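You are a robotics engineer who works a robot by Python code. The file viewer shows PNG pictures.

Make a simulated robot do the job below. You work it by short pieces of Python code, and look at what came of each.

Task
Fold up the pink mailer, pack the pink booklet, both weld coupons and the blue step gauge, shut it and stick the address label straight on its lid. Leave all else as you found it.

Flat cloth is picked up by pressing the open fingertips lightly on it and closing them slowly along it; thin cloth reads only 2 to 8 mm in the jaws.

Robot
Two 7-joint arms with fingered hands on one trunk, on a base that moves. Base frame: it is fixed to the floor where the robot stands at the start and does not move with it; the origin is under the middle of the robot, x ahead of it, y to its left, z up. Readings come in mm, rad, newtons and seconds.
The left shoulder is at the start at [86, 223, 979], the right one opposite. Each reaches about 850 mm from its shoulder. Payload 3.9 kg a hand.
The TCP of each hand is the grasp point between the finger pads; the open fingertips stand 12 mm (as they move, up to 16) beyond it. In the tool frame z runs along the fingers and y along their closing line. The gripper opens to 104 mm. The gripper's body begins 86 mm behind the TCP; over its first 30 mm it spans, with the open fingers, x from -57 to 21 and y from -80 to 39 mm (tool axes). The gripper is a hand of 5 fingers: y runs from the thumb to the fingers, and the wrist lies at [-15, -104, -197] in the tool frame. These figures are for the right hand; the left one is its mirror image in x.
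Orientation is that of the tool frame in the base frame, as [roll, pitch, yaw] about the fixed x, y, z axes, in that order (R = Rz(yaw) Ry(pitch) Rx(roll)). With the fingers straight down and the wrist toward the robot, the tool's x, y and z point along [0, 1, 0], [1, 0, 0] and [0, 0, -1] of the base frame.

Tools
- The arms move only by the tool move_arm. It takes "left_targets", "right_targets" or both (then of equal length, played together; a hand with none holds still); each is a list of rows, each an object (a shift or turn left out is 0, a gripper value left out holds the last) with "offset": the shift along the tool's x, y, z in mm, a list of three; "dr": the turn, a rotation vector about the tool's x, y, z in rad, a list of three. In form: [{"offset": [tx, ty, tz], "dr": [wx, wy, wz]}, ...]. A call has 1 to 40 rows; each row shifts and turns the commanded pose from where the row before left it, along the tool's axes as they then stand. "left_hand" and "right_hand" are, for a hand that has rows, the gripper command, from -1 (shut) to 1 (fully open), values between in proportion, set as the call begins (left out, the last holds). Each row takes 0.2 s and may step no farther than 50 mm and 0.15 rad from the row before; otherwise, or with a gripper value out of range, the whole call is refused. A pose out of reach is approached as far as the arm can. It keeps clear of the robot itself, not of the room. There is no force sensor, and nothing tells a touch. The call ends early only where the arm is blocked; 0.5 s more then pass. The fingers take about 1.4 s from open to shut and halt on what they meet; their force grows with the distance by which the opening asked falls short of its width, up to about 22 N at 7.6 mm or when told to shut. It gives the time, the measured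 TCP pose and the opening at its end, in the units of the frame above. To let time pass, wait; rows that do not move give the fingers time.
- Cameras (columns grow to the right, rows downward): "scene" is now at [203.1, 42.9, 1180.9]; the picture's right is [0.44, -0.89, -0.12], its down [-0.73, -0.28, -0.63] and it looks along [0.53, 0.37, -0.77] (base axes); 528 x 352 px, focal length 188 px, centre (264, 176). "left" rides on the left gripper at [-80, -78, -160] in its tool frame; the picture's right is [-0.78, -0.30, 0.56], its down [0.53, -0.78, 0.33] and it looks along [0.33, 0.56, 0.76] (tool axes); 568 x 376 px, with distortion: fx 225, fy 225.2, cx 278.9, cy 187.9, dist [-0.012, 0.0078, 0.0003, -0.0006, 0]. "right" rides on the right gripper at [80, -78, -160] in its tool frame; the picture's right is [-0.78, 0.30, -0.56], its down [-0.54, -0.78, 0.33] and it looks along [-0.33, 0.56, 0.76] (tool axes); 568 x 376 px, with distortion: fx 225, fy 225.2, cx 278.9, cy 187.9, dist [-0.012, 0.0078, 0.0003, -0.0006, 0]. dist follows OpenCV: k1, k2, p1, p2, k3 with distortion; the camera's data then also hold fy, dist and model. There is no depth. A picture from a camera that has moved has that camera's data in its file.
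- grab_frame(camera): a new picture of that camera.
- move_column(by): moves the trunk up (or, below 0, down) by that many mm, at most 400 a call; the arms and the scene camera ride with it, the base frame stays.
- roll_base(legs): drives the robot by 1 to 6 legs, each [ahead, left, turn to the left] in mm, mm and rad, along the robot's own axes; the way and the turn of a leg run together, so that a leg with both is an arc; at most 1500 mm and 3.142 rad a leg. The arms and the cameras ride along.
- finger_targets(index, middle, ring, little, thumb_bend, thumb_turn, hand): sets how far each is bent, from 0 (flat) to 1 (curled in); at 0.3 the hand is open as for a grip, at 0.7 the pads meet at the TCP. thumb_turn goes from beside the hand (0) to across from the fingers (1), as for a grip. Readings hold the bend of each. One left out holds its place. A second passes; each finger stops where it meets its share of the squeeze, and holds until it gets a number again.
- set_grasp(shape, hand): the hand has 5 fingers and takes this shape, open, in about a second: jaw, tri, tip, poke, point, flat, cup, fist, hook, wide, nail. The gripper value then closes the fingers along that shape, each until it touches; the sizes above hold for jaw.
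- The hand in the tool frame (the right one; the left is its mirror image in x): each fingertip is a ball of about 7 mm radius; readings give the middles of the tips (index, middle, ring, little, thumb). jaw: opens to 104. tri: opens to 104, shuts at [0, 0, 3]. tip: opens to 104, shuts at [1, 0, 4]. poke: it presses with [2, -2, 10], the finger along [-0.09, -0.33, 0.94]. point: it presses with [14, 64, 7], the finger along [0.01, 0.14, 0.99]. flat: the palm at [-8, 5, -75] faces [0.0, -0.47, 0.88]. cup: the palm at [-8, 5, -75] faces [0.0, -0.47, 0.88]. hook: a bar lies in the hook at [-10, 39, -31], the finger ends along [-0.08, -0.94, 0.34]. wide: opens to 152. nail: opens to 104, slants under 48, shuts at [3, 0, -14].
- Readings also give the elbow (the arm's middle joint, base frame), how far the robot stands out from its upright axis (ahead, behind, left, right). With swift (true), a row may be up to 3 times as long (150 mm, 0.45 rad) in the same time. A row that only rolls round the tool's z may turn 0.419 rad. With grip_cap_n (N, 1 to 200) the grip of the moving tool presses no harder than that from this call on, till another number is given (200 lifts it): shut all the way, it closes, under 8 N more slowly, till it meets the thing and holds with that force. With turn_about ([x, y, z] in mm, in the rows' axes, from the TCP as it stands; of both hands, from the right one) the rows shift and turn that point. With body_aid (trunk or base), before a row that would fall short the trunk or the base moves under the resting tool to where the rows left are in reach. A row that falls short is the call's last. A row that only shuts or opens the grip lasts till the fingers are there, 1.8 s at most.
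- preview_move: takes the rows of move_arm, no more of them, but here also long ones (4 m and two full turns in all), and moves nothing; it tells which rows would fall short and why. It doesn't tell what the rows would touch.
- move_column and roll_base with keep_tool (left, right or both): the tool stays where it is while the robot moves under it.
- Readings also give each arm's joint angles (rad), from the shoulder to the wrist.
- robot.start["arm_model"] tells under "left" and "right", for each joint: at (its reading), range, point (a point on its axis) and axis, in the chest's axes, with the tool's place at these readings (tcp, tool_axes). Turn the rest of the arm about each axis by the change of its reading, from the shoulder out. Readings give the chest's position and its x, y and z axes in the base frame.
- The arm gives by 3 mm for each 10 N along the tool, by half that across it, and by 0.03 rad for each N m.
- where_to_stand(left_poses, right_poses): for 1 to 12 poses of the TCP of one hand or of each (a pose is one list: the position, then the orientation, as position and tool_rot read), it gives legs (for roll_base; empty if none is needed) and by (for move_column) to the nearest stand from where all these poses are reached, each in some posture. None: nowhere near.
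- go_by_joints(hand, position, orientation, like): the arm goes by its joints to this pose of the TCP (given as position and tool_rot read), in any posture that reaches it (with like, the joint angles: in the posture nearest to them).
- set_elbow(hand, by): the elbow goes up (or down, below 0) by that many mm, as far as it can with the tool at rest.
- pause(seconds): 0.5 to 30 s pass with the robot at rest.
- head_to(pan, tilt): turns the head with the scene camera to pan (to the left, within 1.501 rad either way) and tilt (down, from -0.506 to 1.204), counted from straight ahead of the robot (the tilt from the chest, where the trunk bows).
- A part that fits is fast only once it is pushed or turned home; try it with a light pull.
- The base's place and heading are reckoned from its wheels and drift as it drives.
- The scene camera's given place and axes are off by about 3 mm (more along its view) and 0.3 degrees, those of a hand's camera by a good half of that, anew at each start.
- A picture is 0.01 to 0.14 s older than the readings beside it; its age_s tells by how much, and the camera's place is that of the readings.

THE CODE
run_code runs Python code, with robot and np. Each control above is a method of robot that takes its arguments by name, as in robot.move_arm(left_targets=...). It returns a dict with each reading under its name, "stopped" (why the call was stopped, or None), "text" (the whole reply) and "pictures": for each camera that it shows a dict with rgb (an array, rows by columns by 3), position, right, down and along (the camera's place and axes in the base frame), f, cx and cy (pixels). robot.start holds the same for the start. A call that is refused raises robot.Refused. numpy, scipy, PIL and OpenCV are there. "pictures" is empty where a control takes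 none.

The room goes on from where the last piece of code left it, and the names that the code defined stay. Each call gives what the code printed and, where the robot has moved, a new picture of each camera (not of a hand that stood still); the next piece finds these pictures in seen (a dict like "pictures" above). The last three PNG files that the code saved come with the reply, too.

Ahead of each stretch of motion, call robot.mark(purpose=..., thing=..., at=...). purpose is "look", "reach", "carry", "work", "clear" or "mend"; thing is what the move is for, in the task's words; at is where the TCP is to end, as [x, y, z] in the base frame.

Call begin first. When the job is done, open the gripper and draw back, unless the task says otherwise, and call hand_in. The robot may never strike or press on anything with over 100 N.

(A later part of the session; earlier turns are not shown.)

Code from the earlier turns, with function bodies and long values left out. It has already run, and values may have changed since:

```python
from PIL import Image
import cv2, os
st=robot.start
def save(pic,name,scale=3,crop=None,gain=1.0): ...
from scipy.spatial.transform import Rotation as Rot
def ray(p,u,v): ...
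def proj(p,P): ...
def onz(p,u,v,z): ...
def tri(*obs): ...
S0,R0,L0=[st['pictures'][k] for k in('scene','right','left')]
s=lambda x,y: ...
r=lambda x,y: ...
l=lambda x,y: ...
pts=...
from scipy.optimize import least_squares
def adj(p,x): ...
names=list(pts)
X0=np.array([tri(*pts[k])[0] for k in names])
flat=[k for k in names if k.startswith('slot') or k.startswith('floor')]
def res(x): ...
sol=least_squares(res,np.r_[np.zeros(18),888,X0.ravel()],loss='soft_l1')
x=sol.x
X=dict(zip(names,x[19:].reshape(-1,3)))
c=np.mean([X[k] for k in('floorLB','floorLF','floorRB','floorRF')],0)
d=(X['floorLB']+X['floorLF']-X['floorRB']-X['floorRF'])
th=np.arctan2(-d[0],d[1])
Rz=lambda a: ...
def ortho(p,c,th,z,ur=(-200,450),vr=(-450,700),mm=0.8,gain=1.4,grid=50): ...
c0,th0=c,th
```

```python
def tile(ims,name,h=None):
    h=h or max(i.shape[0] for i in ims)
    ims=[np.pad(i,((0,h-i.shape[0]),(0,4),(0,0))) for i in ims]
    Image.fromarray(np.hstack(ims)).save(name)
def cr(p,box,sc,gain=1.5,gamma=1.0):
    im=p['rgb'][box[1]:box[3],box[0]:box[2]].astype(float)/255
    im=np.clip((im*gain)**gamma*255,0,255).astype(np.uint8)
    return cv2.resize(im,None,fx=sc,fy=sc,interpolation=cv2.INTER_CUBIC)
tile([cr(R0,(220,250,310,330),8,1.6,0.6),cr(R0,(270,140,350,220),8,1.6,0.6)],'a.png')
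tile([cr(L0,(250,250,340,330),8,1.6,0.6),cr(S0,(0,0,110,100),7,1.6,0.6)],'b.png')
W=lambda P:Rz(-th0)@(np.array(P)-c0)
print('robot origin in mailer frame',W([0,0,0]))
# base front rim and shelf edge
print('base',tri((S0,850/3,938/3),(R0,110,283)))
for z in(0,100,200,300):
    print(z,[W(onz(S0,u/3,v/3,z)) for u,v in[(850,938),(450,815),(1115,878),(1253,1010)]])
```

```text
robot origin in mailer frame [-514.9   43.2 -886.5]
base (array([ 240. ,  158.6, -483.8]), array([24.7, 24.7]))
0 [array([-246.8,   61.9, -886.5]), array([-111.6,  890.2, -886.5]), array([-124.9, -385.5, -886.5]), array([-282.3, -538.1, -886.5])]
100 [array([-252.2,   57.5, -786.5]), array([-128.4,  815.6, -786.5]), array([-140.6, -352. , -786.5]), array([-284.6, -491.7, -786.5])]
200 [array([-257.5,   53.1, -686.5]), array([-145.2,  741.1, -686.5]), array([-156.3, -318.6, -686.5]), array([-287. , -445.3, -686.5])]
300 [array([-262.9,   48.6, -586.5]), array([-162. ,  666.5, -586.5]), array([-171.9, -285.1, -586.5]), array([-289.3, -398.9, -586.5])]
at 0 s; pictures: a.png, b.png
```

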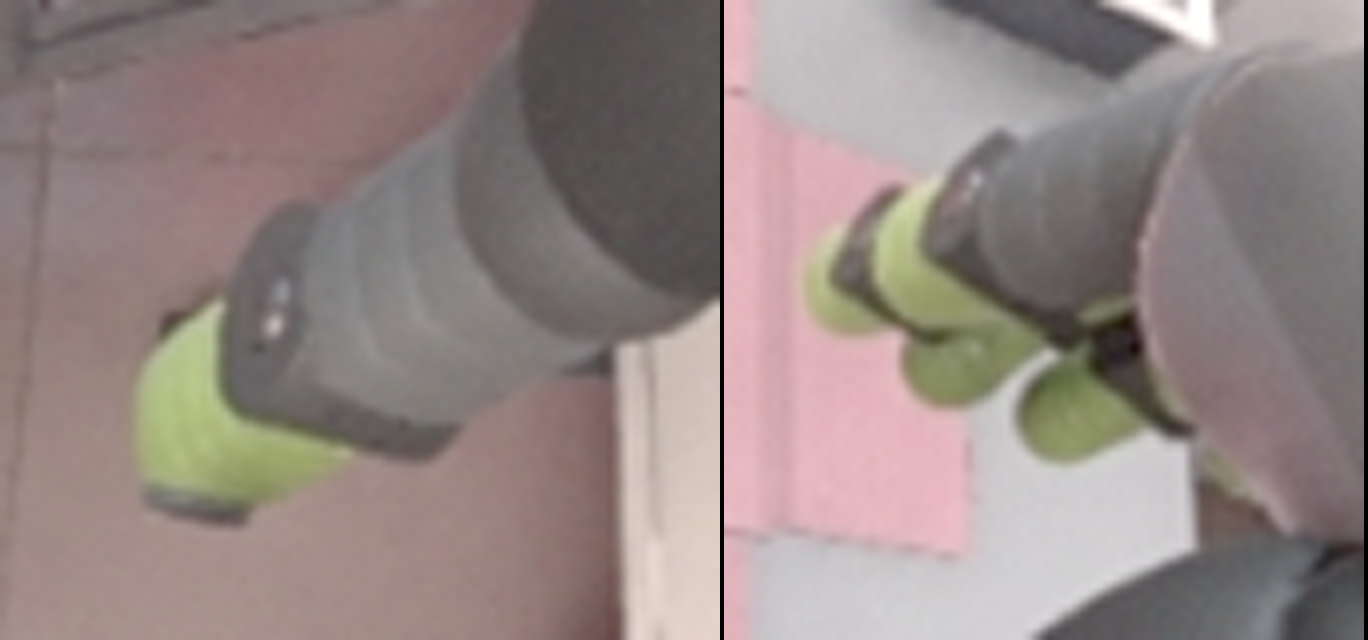

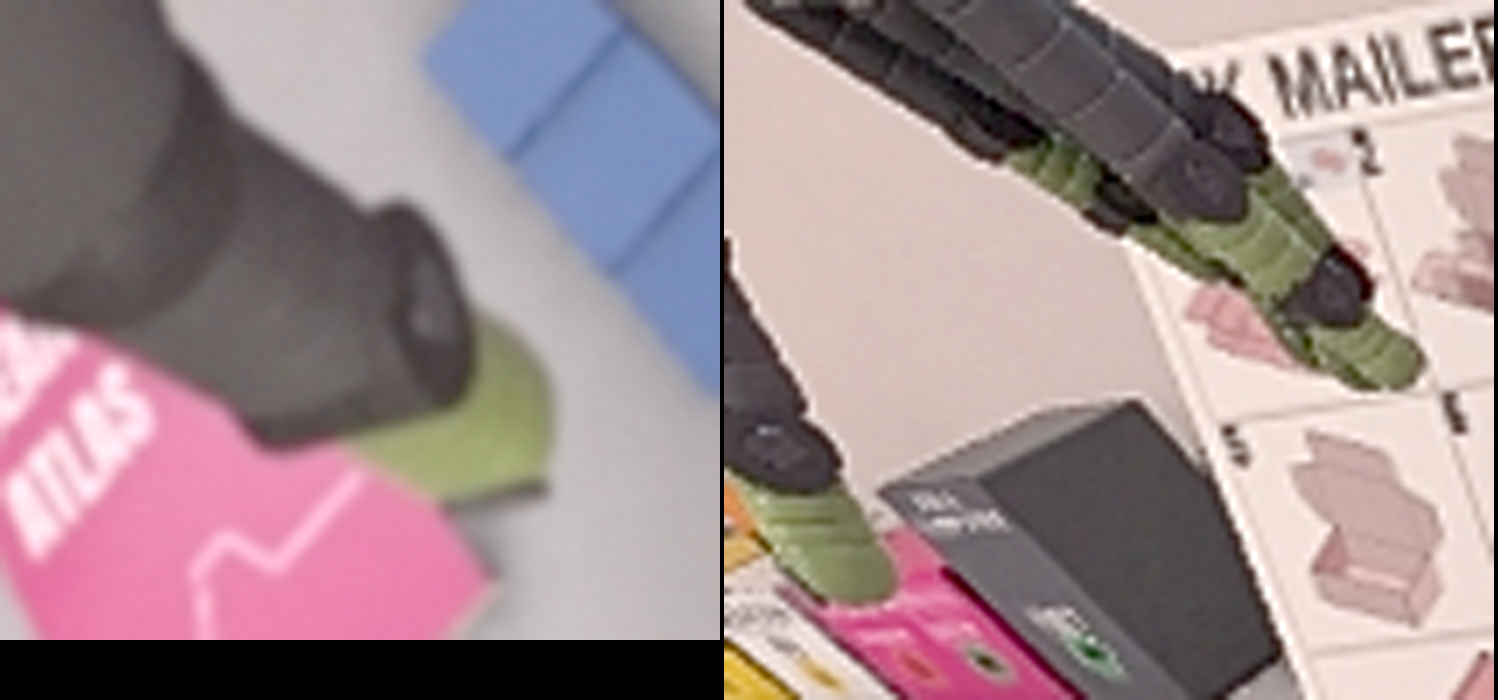

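```python
robot.mark(purpose='look',thing='room beside the base',at=[297,61,1175])
o=robot.head_to(pan=-1.2,tilt=0.9)
print(o['text'])
```

```text
time_s: 1.4
left_position: [344.1, 496.0, 1103.3]
left_tool_rot: [-3.141, 0.002, 1.571]
left_width: 103.7
left_shape: jaw
left_bend: [0.3, 0.3, 0.3, 0.3, 0.3, 0.97]
left_fingertips: [[-6.0, 58.2, 2.2], [10.7, 59.3, 4.5], [27.8, 60.1, -0.4], [42.9, 57.4, -19.0], [-0.2, -58.8, 1.1]]
left_joint angles: [0.956, 2.046, 0.023, 1.653, 2.047, -1.592, 0.084]
left_elbow: [9.6, 513.3, 1106.3]
right_position: [297.4, 61.3, 1175.4]
right_tool_rot: [-3.141, 0.001, 1.568]
right_width: 103.5
right_shape: jaw
right_bend: [0.3, 0.3, 0.3, 0.3, 0.3, 0.97]
right_fingertips: [[6.2, 57.1, 3.1], [-11.0, 58.7, 4.3], [-27.7, 58.9, 0.4], [-43.6, 57.4, -18.6], [0.6, -58.6, 2.1]]
right_joint angles: [2.829, 0.072, -1.152, 1.504, -1.227, 2.011, -1.557]
right_elbow: [260.5, -228.1, 1255.8]
trunk travel left (down, up): [-114.0, 277.0]
robot x, y, heading: [-2.8, -0.5, -0.001]
stands out: [421.0, 443.0, 584.0, 293.0]
chest position: [48.8, 2.6, 988.7]
chest axes: [[0.9631, -0.0006, -0.2691], [0.0, 1.0, -0.0023], [0.2691, 0.0022, 0.9631]]
head pan, tilt: [-0.152, 0.738]
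cut short: leg 1
at 1 s; pictures: scene
```

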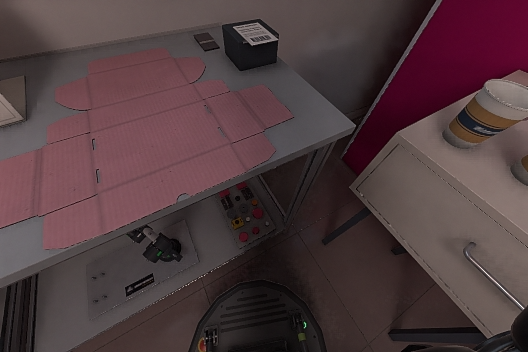

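```python
S1=seen['scene'];print({k:v for k,v in S1.items() if k!='rgb'})
save(S1,'a.png',3,gain=1.6)
save(R0,'b.png',4,crop=(200,180,568,376),gain=1.4)
```

```text
{'position': array([ 205.7,   -9.9, 1171.6]), 'right': array([-0.1, -1. ,  0. ]), 'down': array([-0.8,  0.1, -0.5]), 'along': array([ 0.5, -0.1, -0.8]), 'f': 187.5, 'cx': 264.0, 'cy': 176.0, 'age_s': 0.02}
at 1 s; pictures: a.png, b.png
```

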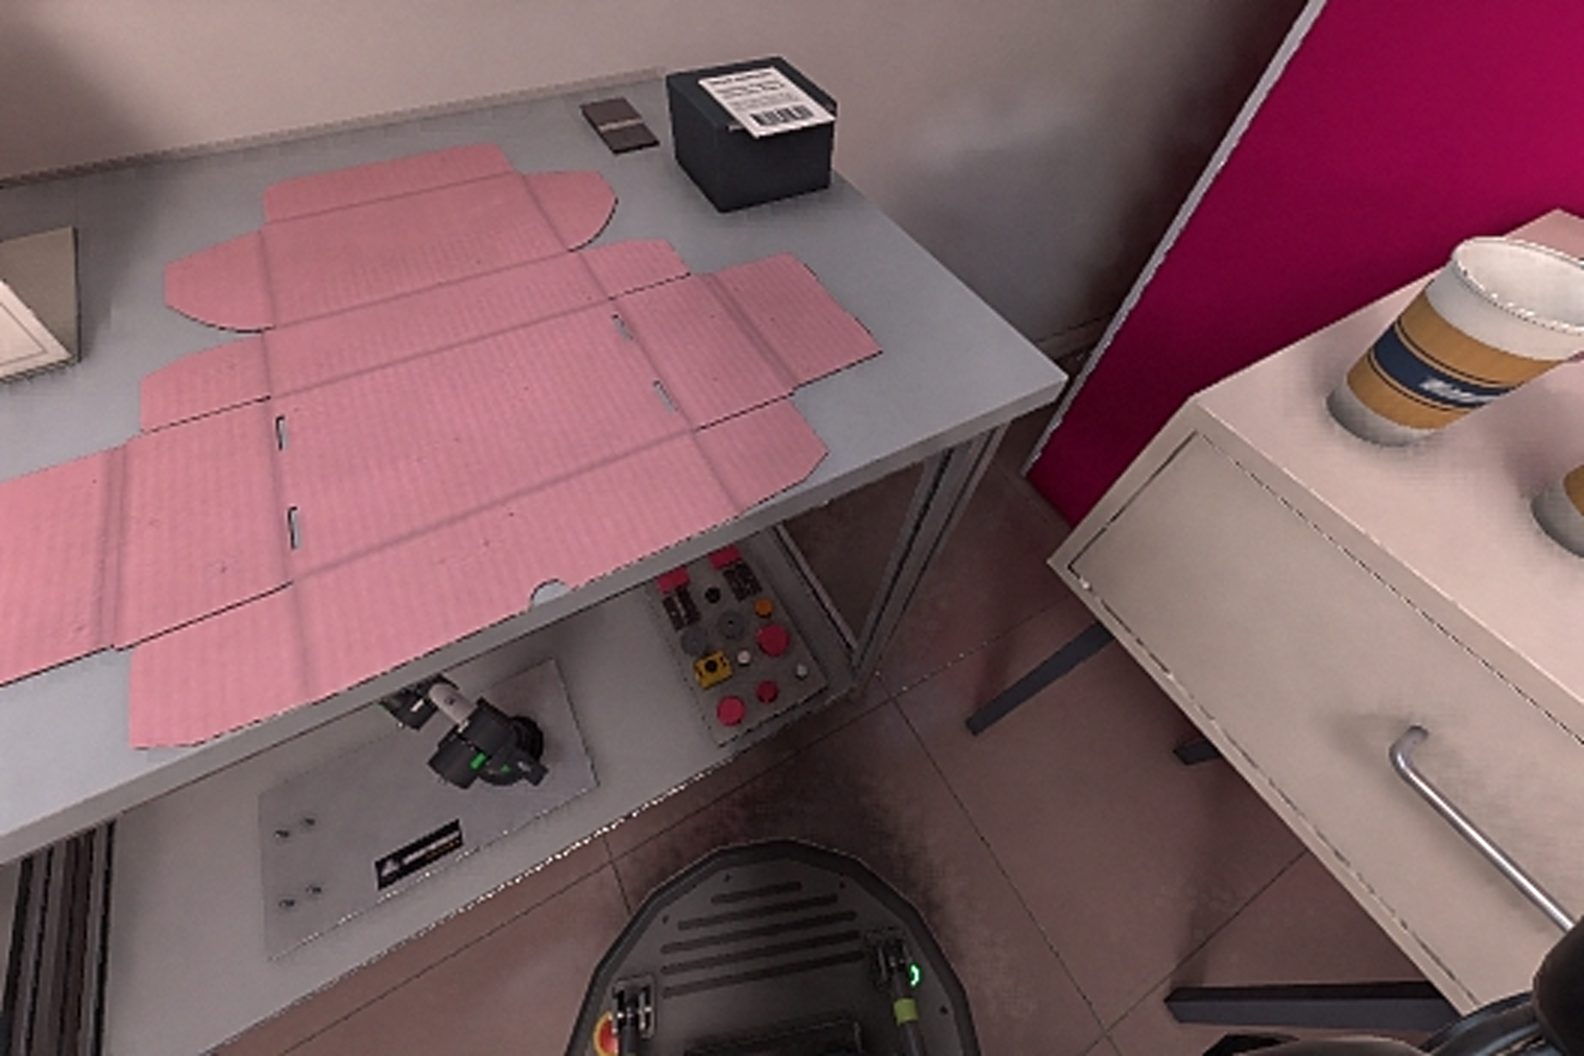

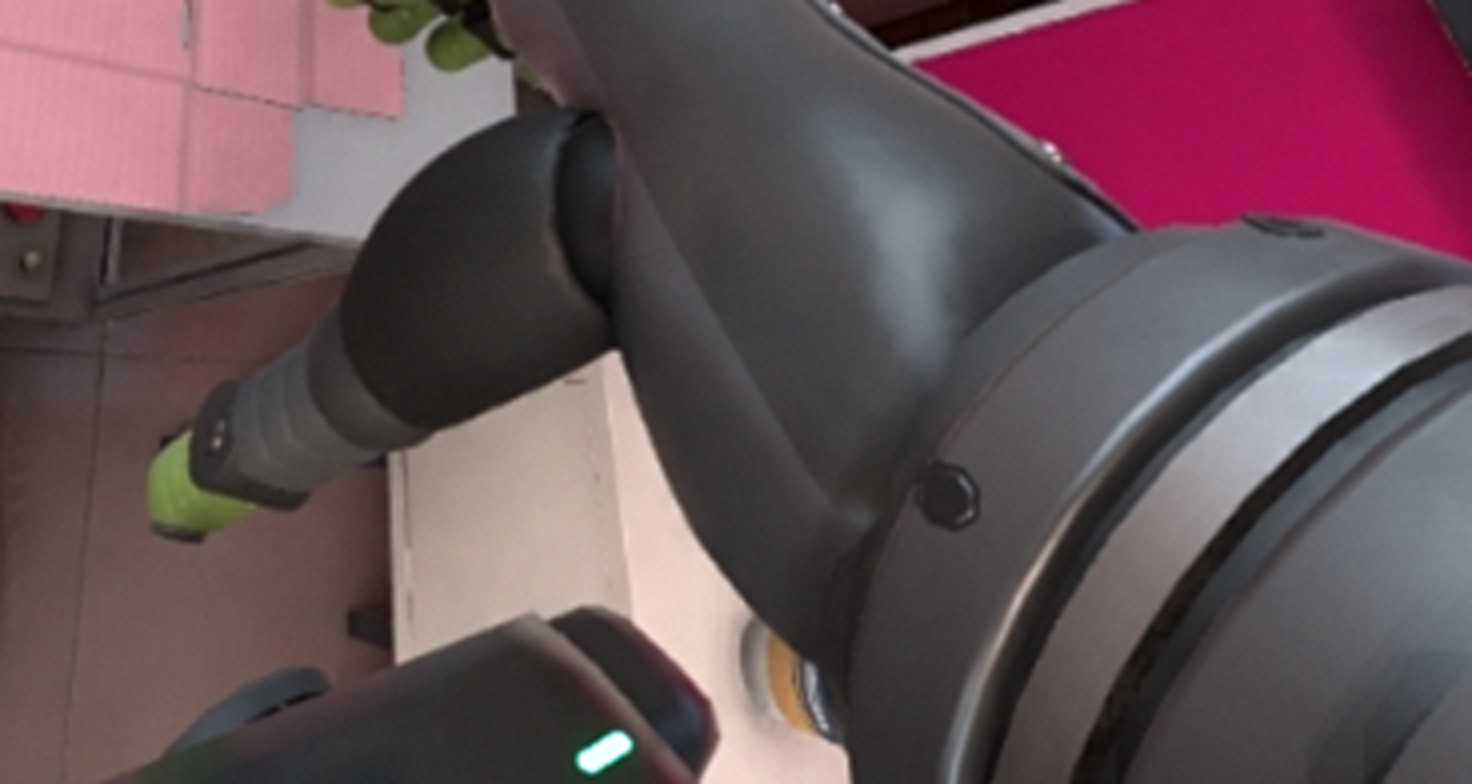

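```python
s1=lambda x,y:(S1,x/3,y/3); r1=lambda x,y:(R0,200+x/4,180+y/4)
for k,ob in {'top corner':[s1(1196,398),r1(605,352)],'bottom corner':[s1(1048,563),r1(387,455),(S0,1538/3,897/3)],'cup2':[s1(1535,510),r1(765,620)],'leg':[s1(1170,1000),r1(350,625)],'dleg':[s1(1170,1000),(S0,1253/3,1015/3)]}.items():
    X_,e=tri(*ob);print(k,X_,e,W(X_))
for z in(850,900,950,1000):
    print(z,[onz(S1,u/3,v/3,z) for u,v in[(1196,398),(1584,712),(1560,210),(1385,410)]])
print('floor',[onz(S1,u/3,v/3,0) for u,v in[(970,728),(1180,755),(1170,1000),(1028,475),(1070,525),(860,690)]])
```

```text
top corner [ 451.8 -348.2  894.2] [1.4 1.4] [-219.6 -444.8    7.7]
bottom corner [ 317.2 -152.4  935.3] [ 9.5  3.7 12.4] [-274.3 -213.5   48.8]
cup2 [ 347.5 -577.6  865.2] [1.6 1.6] [-399.8 -621.   -21.3]
leg [ 218.3   12.6 1184.7] [15.6 15.6] [-306.9  -24.   298.2]
dleg [ 207.5   27.4 1196.9] [21.3 21.3] [-311.5   -6.3  310.4]
850 [array([ 491.5, -404.5,  850. ]), array([ 220.6, -503.9,  850. ]), array([  737.3, -1020.3,   850. ]), array([ 461.5, -560.7,  850. ])]
900 [array([ 447.1, -343.2,  900. ]), array([ 218.3, -427.1,  900. ]), array([ 654.7, -863.2,  900. ]), array([ 421.7, -475.1,  900. ])]
950 [array([ 402.6, -281.8,  950. ]), array([ 216. , -350.3,  950. ]), array([ 572. , -706.1,  950. ]), array([ 382. , -389.5,  950. ])]
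1000 [array([ 358.2, -220.5, 1000. ]), array([ 213.6, -273.5, 1000. ]), array([ 489.4, -549. , 1000. ]), array([ 342.2, -303.8, 1000. ])]
floor [array([ 411.4, -458.5,    0. ]), array([ 302. , -868.5,    0. ]), array([ -52.4, -653.1,    0. ]), array([1023.7, -822. ,    0. ]), array([ 857.5, -870.8,    0. ]), array([ 517.6, -251. ,    0. ])]
at 1 s; pictures: none, as the robot has not moved
```

```python
robot.mark(purpose='reach',thing='pink mailer',at=[297,61,1405])
o=robot.move_column(by=230)
print(o['text'])
robot.mark(purpose='look',thing='weld coupons',at=[297,61,1405])
o=robot.head_to(pan=1.0,tilt=0.85)
print(o['head pan, tilt'],o['stopped'])
```

```text
time_s: 4.8
left_position: [342.6, 496.2, 1333.2]
left_tool_rot: [-3.141, 0.005, 1.571]
left_width: 103.7
left_shape: jaw
left_bend: [0.3, 0.3, 0.3, 0.3, 0.3, 0.97]
left_fingertips: [[-6.0, 58.2, 2.2], [10.7, 59.3, 4.5], [27.8, 60.1, -0.4], [42.9, 57.4, -19.0], [-0.2, -58.8, 1.1]]
left_joint angles: [0.325, 1.962, 0.29, 1.58, 1.941, -1.51, 0.117]
left_elbow: [-8.7, 522.8, 1358.0]
right_position: [295.6, 60.9, 1405.4]
right_tool_rot: [-3.14, 0.004, 1.57]
right_width: 103.5
right_shape: jaw
right_bend: [0.3, 0.3, 0.3, 0.3, 0.3, 0.97]
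right_fingertips: [[6.2, 57.1, 3.1], [-11.0, 58.7, 4.3], [-27.7, 58.9, 0.4], [-43.6, 57.4, -18.6], [0.6, -58.6, 2.1]]
right_joint angles: [2.403, 0.077, -1.18, 1.484, -1.414, 1.986, -1.665]
right_elbow: [230.8, -229.5, 1473.9]
trunk travel left (down, up): [-344.0, 47.0]
robot x, y, heading: [-2.8, -0.5, -0.001]
stands out: [419.0, 339.0, 593.0, 294.0]
chest position: [-27.5, 2.1, 1231.0]
chest axes: [[1.0, 0.0, -0.0091], [0.0, 1.0, -0.0024], [0.0091, 0.0024, 1.0]]
head pan, tilt: [-0.152, 0.738]
[0.998, 0.852] None
at 7 s; pictures: scene, right, left
```

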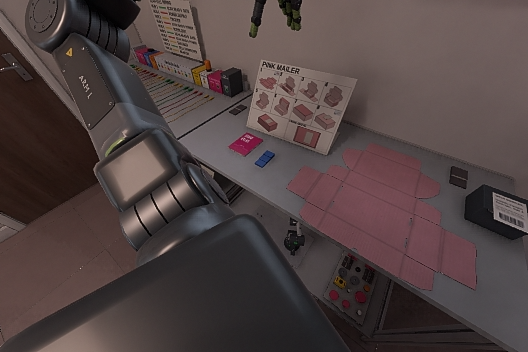

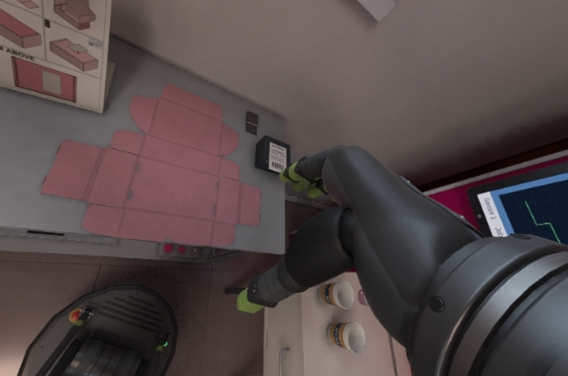

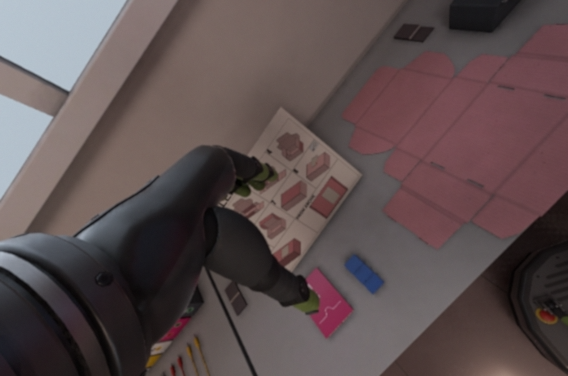

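```python
S2,R2,L2=seen['scene'],seen['right'],seen['left']
save(S2,'a.png',9,crop=(210,50,370,175),gain=1.6)
save(L2,'b.png',7,crop=(200,100,400,350),gain=1.5)
Image.fromarray(np.vstack([ortho(L2,c0,th0,886,ur=(-200,450),vr=(150,850),mm=1.0),ortho(S2,c0,th0,886,ur=(-200,450),vr=(150,850),mm=1.0)])).save('c.png')
print([W(onz(R2,u,v,890)) for u,v in[(265,310),(263,370),(322,295),(330,333)]])
```

```text
[array([-332.9, -306.9,    3.5]), array([-482.4, -304.2,    3.5]), array([-297.1, -551.8,    3.5]), array([-420.2, -578. ,    3.5])]
at 7 s; pictures: a.png, b.png, c.png
```

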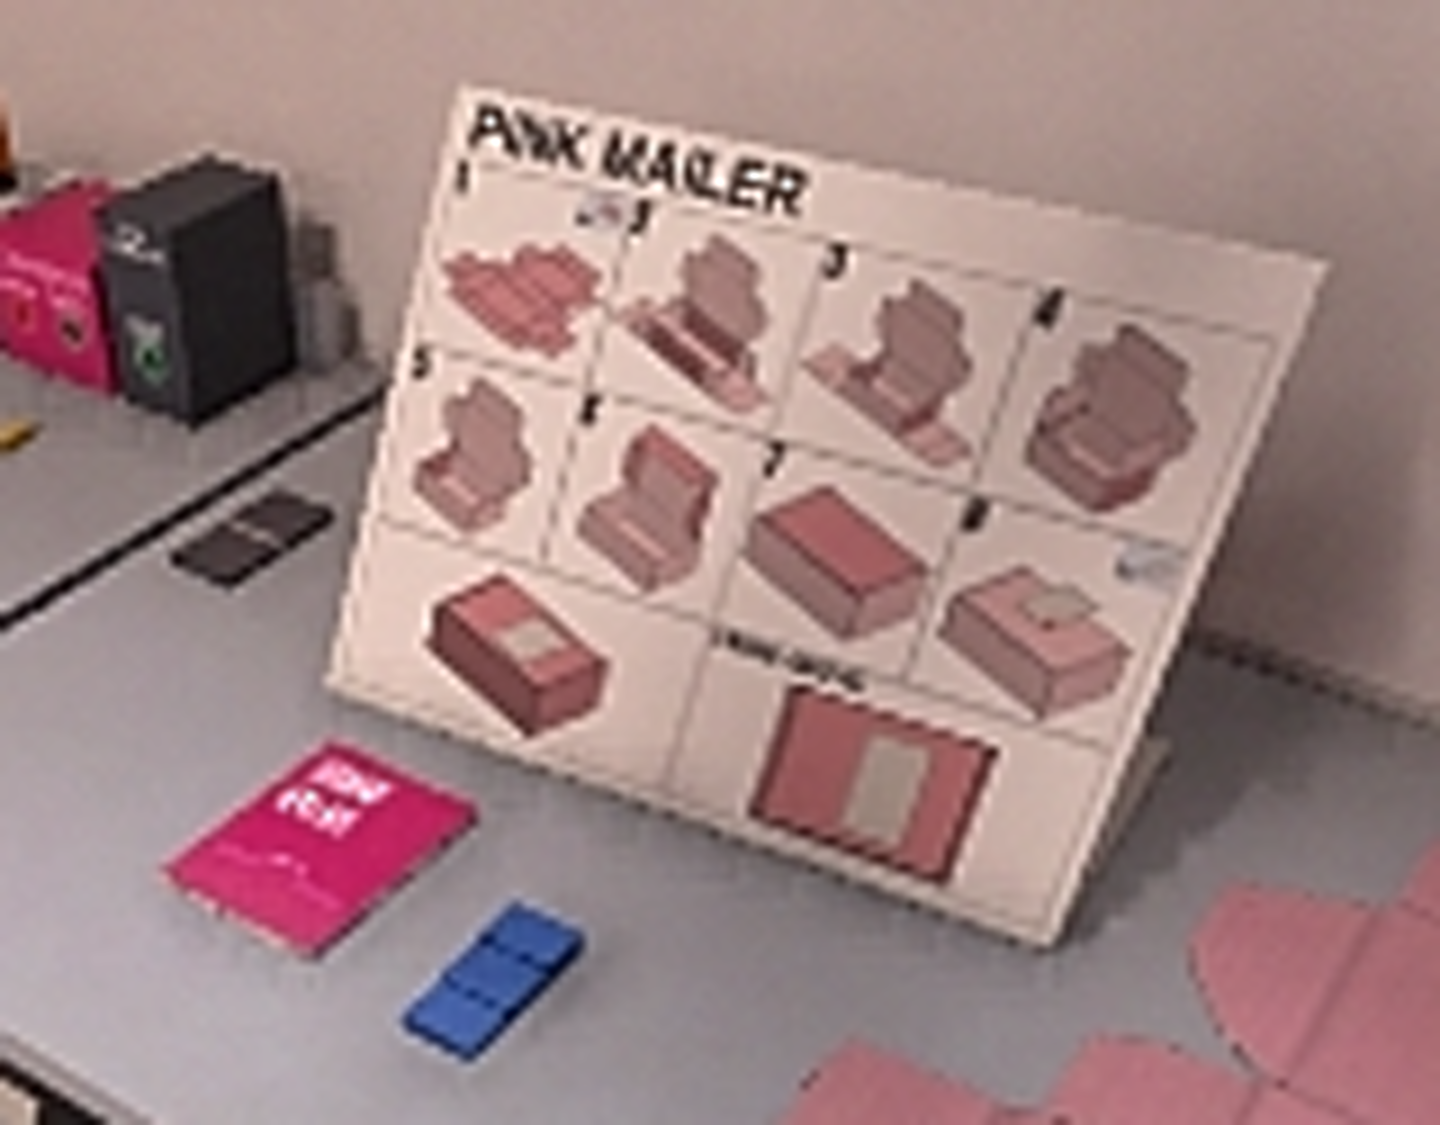

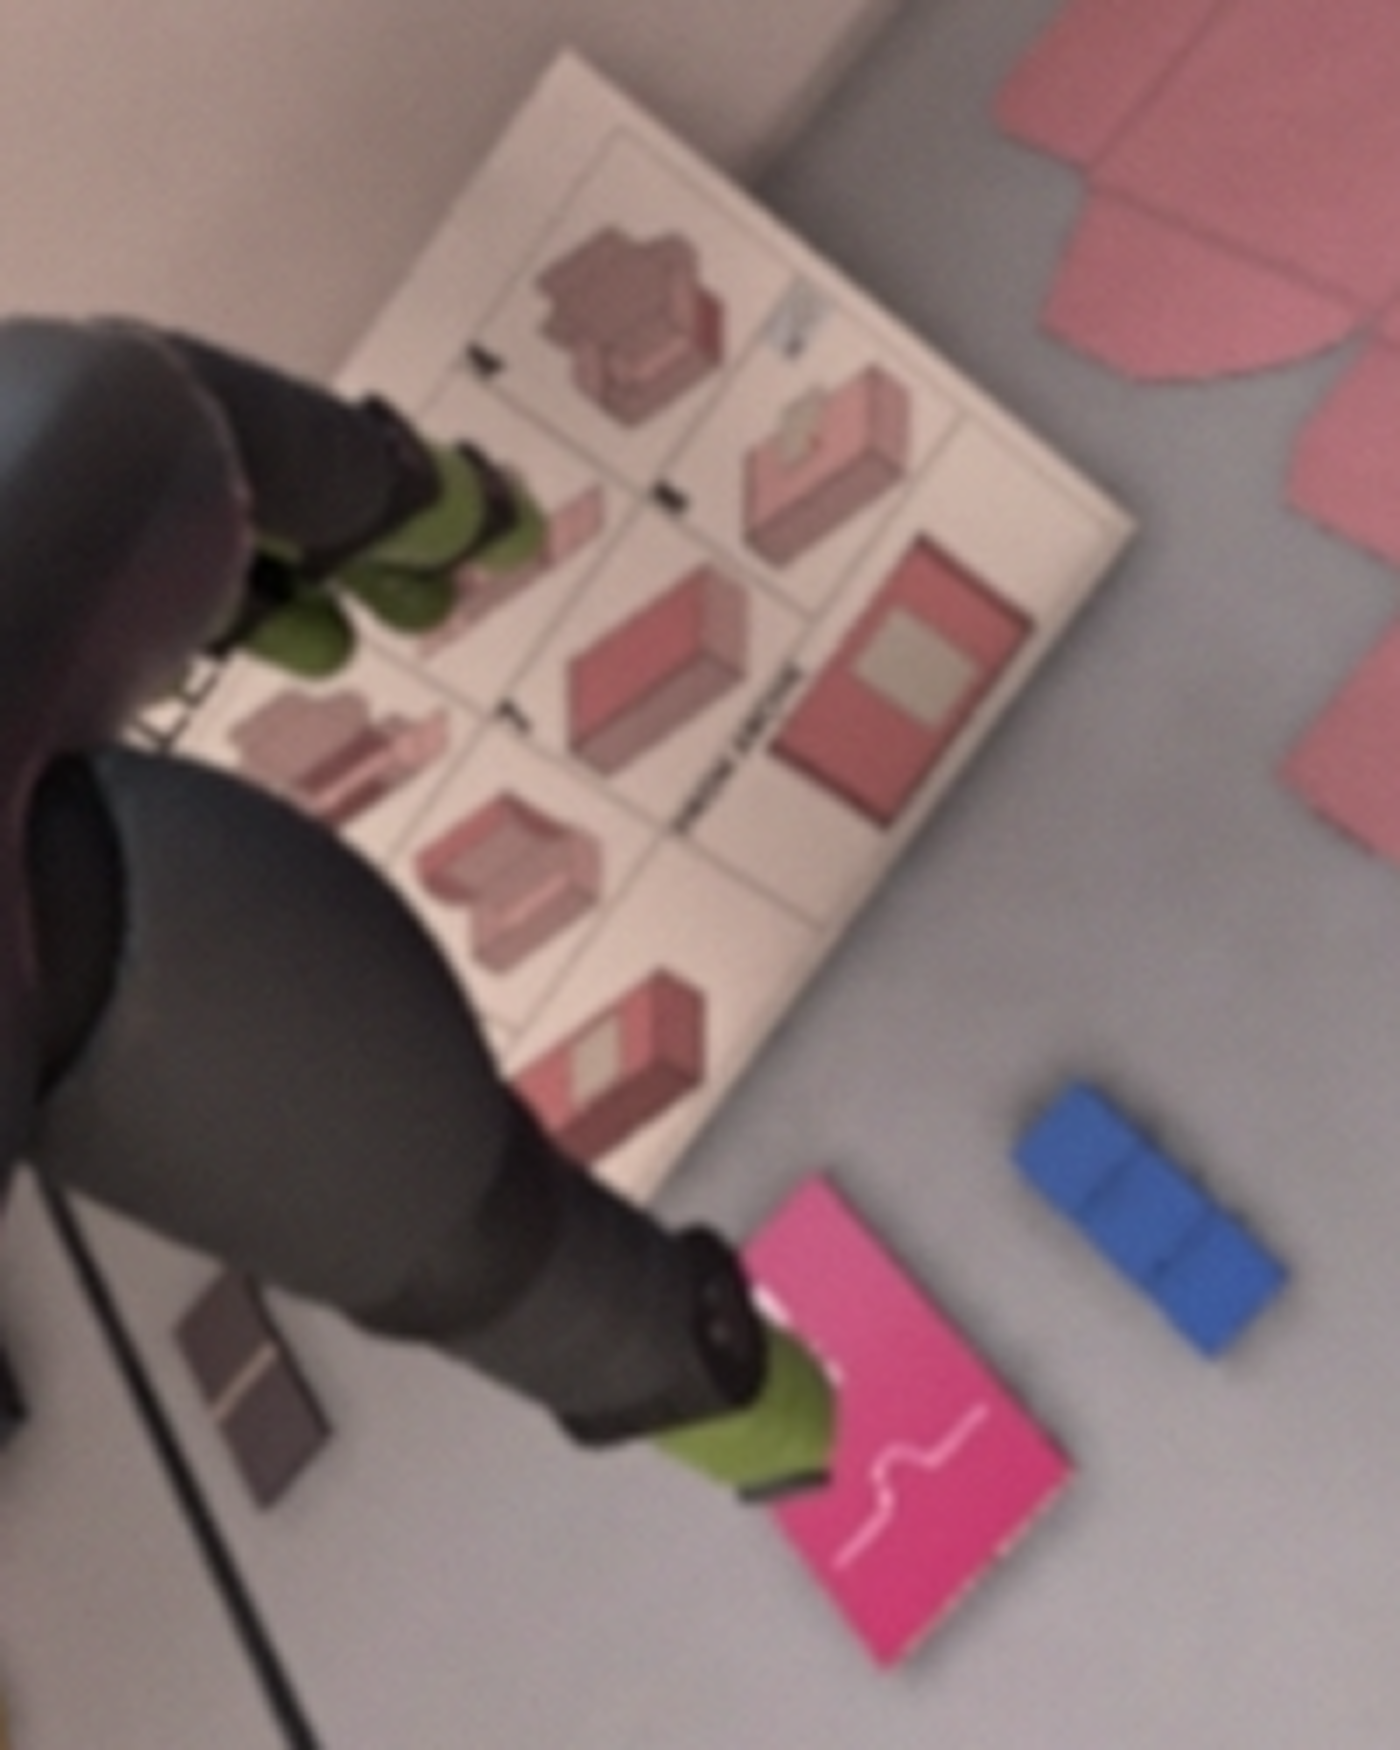

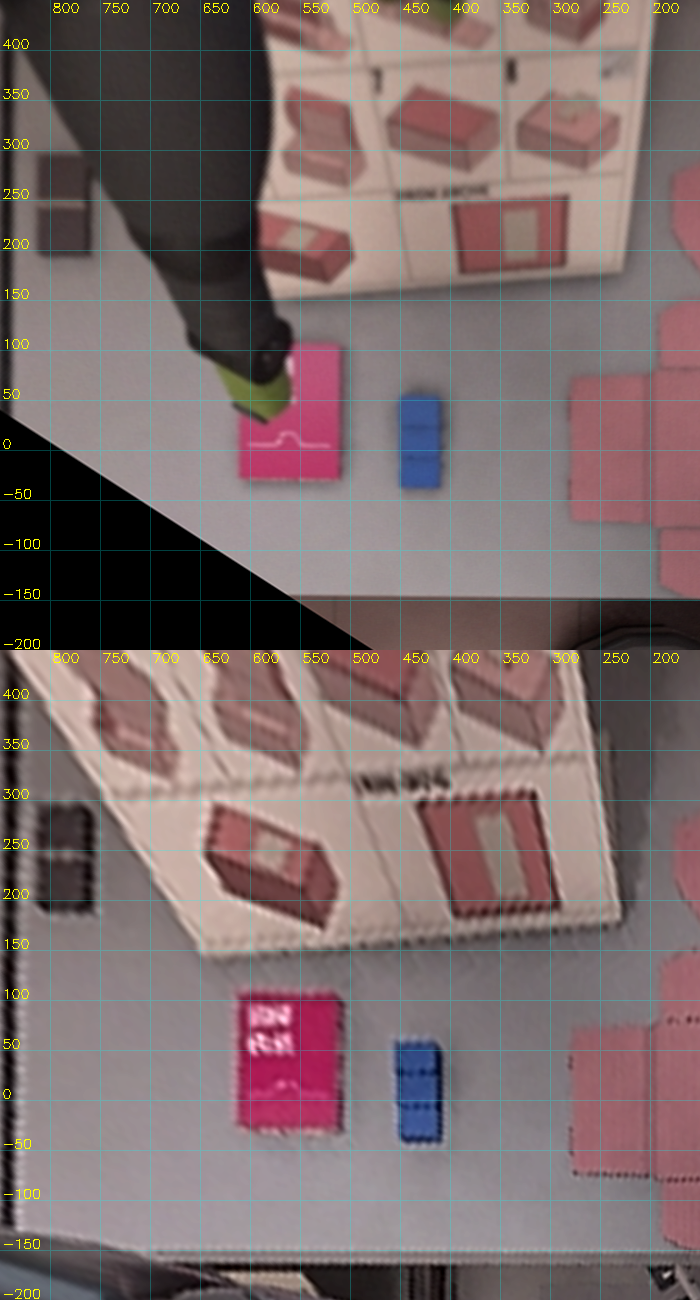

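```python
robot.mark(purpose='reach',thing='pink mailer',at=[310,140,1405])
o=robot.roll_base(legs=[[55,-33,0.371]])
print(o['text'])
o=robot.head_to(pan=0.0,tilt=0.85)
print(o['head pan, tilt'],o['stopped'],o['chest position'],W([*o['robot x, y, heading'][:2],0]))
```

```text
time_s: 8.6
left_position: [207.4, 563.7, 1333.8]
left_tool_rot: [-3.139, 0.003, 1.932]
left_width: 103.7
left_shape: jaw
left_bend: [0.3, 0.3, 0.3, 0.3, 0.3, 0.97]
left_fingertips: [[-6.0, 58.2, 2.2], [10.7, 59.3, 4.5], [27.8, 60.1, -0.4], [42.9, 57.4, -19.0], [-0.2, -58.8, 1.1]]
left_joint angles: [0.319, 1.967, 0.293, 1.576, 1.944, -1.508, 0.115]
left_elbow: [-134.6, 463.6, 1359.8]
right_position: [314.8, 141.8, 1405.1]
right_tool_rot: [-3.14, 0.003, 1.932]
right_width: 103.5
right_shape: jaw
right_bend: [0.3, 0.3, 0.3, 0.3, 0.3, 0.97]
right_fingertips: [[6.2, 57.1, 3.1], [-11.0, 58.7, 4.3], [-27.7, 58.9, 0.4], [-43.6, 57.4, -18.6], [0.6, -58.6, 2.1]]
right_joint angles: [2.405, 0.077, -1.178, 1.482, -1.412, 1.988, -1.667]
right_elbow: [357.4, -153.3, 1476.6]
trunk travel left (down, up): [-344.0, 47.0]
robot x, y, heading: [63.0, -23.4, 0.367]
stands out: [420.0, 339.0, 592.0, 294.0]
chest position: [34.1, -28.2, 1229.5]
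chest axes: [[0.935, 0.3545, -0.0093], [-0.3545, 0.9351, -0.0022], [0.0079, 0.0054, 1.0]]
head pan, tilt: [0.998, 0.852]
[0.002, 0.852] None [33.7, -28.1, 1229.4] [-464.5   -1.4 -886.5]
at 10 s; pictures: scene, right, left
```

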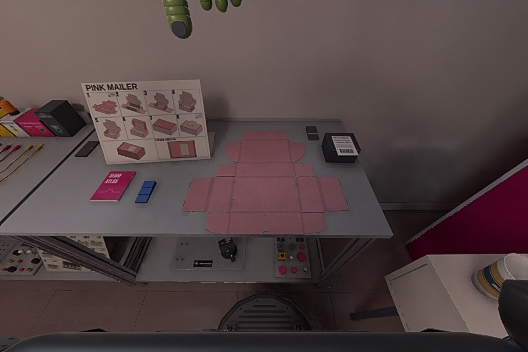

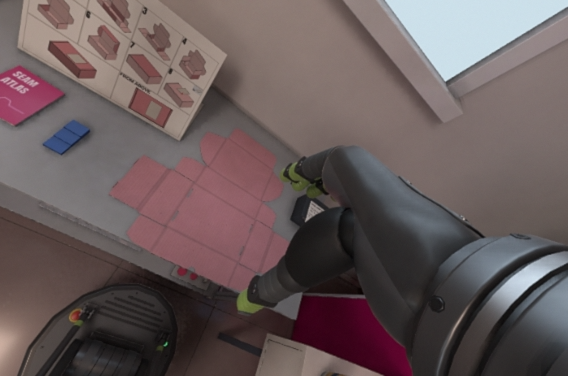

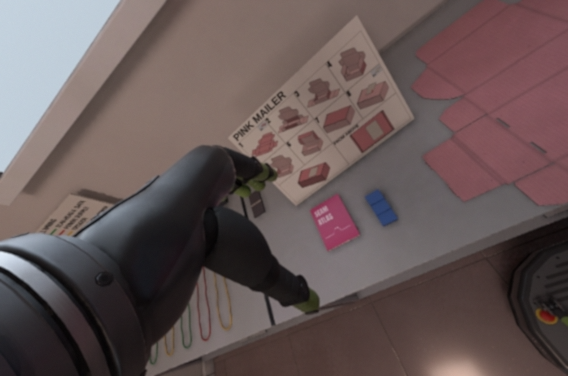

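```python
from scipy.spatial.transform import Slerp
from scipy.interpolate import CubicSpline, PchipInterpolator
D2R=np.pi/180
Rx=lambda a:Rot.from_euler('x',a).as_matrix(); Ry=lambda a:Rot.from_euler('y',a).as_matrix()
RD=np.array([[0,1,0],[1,0,0],[0,0,-1.]]).T
class F: pass
F.c=c0.copy(); F.R=Rz(th0)          # table frame (u ahead, v left, w up) in the base frame
toB=lambda p:np.array(p,float)@F.R.T+F.c
toT=lambda P:(np.array(P,float)-F.c)@F.R
def ori(yaw=0,pitch=0,roll=0): return Rz(yaw*D2R)@Rx(roll*D2R)@Ry(-pitch*D2R)@RD
def pose(pt,R,tool=(0,0,0)): return (np.array(pt,float)-R@np.array(tool,float),R)
last={'o':o}
def meas(h,o=None):
    o=o or last['o']
    return (toT(o[h+'_position']),F.R.T@Rot.from_euler('xyz',o[h+'_tool_rot']).as_matrix())
def tips(h,o=None):
    o=o or last['o'];p,R=meas(h,o);return np.array(o[h+'_fingertips'])@R.T+p
cmd={h:meas(h) for h in('left','right')}
def ang(A,B): return np.linalg.norm(Rot.from_matrix(A.T@B).as_rotvec())
def line(a,b,step=45,rstep=0.14,n=None):
    n=n or max(1,int(np.ceil(max(np.linalg.norm(b[0]-a[0])/step,ang(a[1],b[1])/rstep))))
    rv=Rot.from_matrix(a[1].T@b[1]).as_rotvec()
    return [(a[0]+(b[0]-a[0])*t,a[1]@Rot.from_rotvec(rv*t).as_matrix()) for t in np.arange(1,n+1)/n]
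def flow(ws,step=45,rstep=0.14,n=None,ease=True):
    d=[max(np.linalg.norm(b[0]-a[0])/step,ang(a[1],b[1])/rstep,1e-3) for a,b in zip(ws,ws[1:])]
    s=np.r_[0,np.cumsum(d)];P=PchipInterpolator(s,np.array([w[0] for w in ws]));S=Slerp(s,Rot.from_matrix([w[1] for w in ws]))
    n=n or int(np.ceil(s[-1]*(1.12 if ease else 1)))+(1 if ease else 0)
    while True:
        wt=np.ones(n)
        if ease and n>3: wt[0]=0.6;wt[-1]=0.5
        t=np.clip(np.cumsum(wt)/wt.sum()*s[-1],0,s[-1]);out=[(P(x),S(x).as_matrix()) for x in t]
        al=[ws[0]]+out
        if all(np.linalg.norm(b[0]-a[0])<49.5 and ang(a[1],b[1])<0.149 for a,b in zip(al,al[1:])): return out
        n+=1
def rows(a,ps):
    r=[]
    for b in ps:
        r.append({'offset':(a[1].T@(b[0]-a[0])).round(3).tolist(),'dr':Rot.from_matrix(a[1].T@b[1]).as_rotvec().round(5).tolist()});a=b
    return r
def report(o=None):
    o=o or last['o']
    for h in('left','right'):
        p,R=meas(h,o);print(h,'tcp',p,'err',p-cmd[h][0],'rot err %.3f'%ang(R,cmd[h][1]),'w',o[h+'_width'],'elbow',toT(o[h+'_elbow']),'q',o[h+'_joint angles'])
    print('t',o['time_s'],'stopped',o['stopped'],[k+': '+str(v) for k,v in o.items() if k not in st and k!='pictures'])
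def play(L=None,R=None,quiet=False,**kw):
    n=max(len(L or []),len(R or []))
    ps={h:list(x)+[x[-1]]*(n-len(x)) for h,x in(('left',L),('right',R)) if x}
    for i in range(0,n,40):
        a=dict(kw)
        for h in ps: a[h+'_targets']=rows(cmd[h],ps[h][i:i+40])
        o=robot.move_arm(**a);last['o']=o
        for h in ps: cmd[h]=ps[h][i:i+40][-1]
        if o['stopped'] or 'short' in o['text']: print('!!',o['text'][-400:]);break
    if not quiet: report()
    return o
def prev(L=None,R=None):
    a={}
    n=max(len(L or []),len(R or []))
    for h,x in(('left',L),('right',R)):
        if x: a[h+'_targets']=rows(cmd[h],list(x)+[x[-1]]*(n-len(x)))
    o=robot.preview_move(**a);print(o['text']);return o
def mark(pu,thing,p): robot.mark(purpose=pu,thing=thing,at=toB(p[0] if isinstance(p,tuple) else p).round(0).tolist())
def do(f,**kw):
    o=getattr(robot,f)(**kw);last['o']=o;return o
def grab(c):
    o=robot.grab_frame(camera=c);return o['pictures'][c]
# ---- blank model
def blank(a={},base=(0,0,0),tilt=0):
    g=lambda k:a.get(k,0)*D2R
    def H(pt,ax,an):
        T=np.eye(4);Rm=Rot.from_rotvec(np.array(ax,float)*an).as_matrix();T[:3,:3]=Rm;T[:3,3]=np.array(pt)-Rm@np.array(pt,float);return T
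    T0=np.eye(4);T0[:3,:3]=Rz(base[2]*D2R);T0[:2,3]=base[:2]
    if tilt: T0=H((-154,0,-2),(0,-1,0),tilt*D2R)@T0
    out={}
    def add(n,T,poly): out[n]=np.array([[u,v,0,1] for u,v in poly])@T.T[:,:3]
    rect=lambda u0,u1,v0,v1:[(u0,v0),(u1,v0),(u1,v1),(u0,v1)]
    add('floor',T0,rect(-77.5,77.5,-120,120))
    Tf=T0@H((-77.5,0,0),(0,1,0),g('f'));add('f',Tf,rect(-153.5,-77.5,-117,117))
    Tb=T0@H((77.5,0,0),(0,-1,0),g('b'));add('b',Tb,rect(77.5,153.5,-117,117))
    Tl=Tb@H((153.5,0,0),(0,-1,0),g('lid'));add('lid',Tl,rect(153.5,305,-109,109))
    Tt=Tl@H((305,0,0),(0,-1,0),g('tuck'));add('tuck',Tt,[(305,-104),(362,-102),(373,-96),(377,-86),(377,86),(373,96),(362,102),(305,104)])
    for s_,n in((1,'L'),(-1,'R')):
        m=lambda P:[(u,s_*v) for u,v in P]
        add('ef'+n,Tf@H((0,117*s_,0),(s_,0,0),g('ef'+n)),m([(-81,117),(-81,189),(-137,189),(-150,166),(-150,117)]))
        add('eb'+n,Tb@H((0,117*s_,0),(s_,0,0),g('eb'+n)),m([(81,117),(81,189),(137,189),(150,166),(150,117)]))
        add('w'+n,Tl@H((0,109*s_,0),(s_,0,0),g('w'+n)),m([(156,109),(157,118),(168,138),(190,160),(220,177),(275,177),(299,109)]))
        To=T0@H((0,120*s_,0),(s_,0,0),g('o'+n));add('o'+n,To,m(rect(-78,78,120,196)))
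        Ts=To@H((0,196*s_,0),(s_,0,0),g('i'+n)/2);add('s'+n,Ts,m(rect(-75,75,196,203)))
        Ti=Ts@H((0,203*s_,0),(s_,0,0),g('i'+n)/2);add('i'+n,Ti,m([(-75,203),(-71,277),(71,277),(75,203)]))
        for k,u in(('B',41),('F',-41)): add('slot'+n+k,T0,m(rect(u-15.5,u+15.5,111,116)))
    return out
def overlay(p,polys,sc=3,crop=None,gain=1.4,pts=(),col=(0,255,255),gamma=1.0):
    crop=crop or (0,0,p['rgb'].shape[1],p['rgb'].shape[0])
    im=np.ascontiguousarray(cr(p,crop,sc,gain,gamma));ov=im.copy()
    for P in (polys.values() if isinstance(polys,dict) else polys):
        P=np.array(P,float);Q=np.vstack([np.linspace(a,b,6) for a,b in zip(P,np.roll(P,-1,0))])
        uv=(proj(p,toB(Q))-crop[:2])*sc-0.5
        for a,b in zip(uv,uv[1:]):
            if np.isfinite([a,b]).all() and np.abs([a,b]).max()<5000: cv2.line(ov,tuple((a*16).astype(int)),tuple((b*16).astype(int)),col,1,cv2.LINE_AA,4)
    for q in pts:
        uv=(proj(p,toB(q))[0]-crop[:2])*sc
        if np.isfinite(uv).all(): cv2.circle(ov,tuple(uv.astype(int)),3,(255,255,0),-1)
    return cv2.addWeighted(im,0.35,ov,0.65,0)
def put(im,n): Image.fromarray(im).save(n)
S3,R3,L3=seen['scene'],seen['right'],seen['left']
tile([overlay(S3,blank(),4,(170,115,370,250)),overlay(R3,blank(),4,(100,115,300,290))],'a.png')
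put(overlay(L3,blank(),4,(380,0,568,215)),'b.png')
```

```text
at 10 s; pictures: a.png, b.png
```

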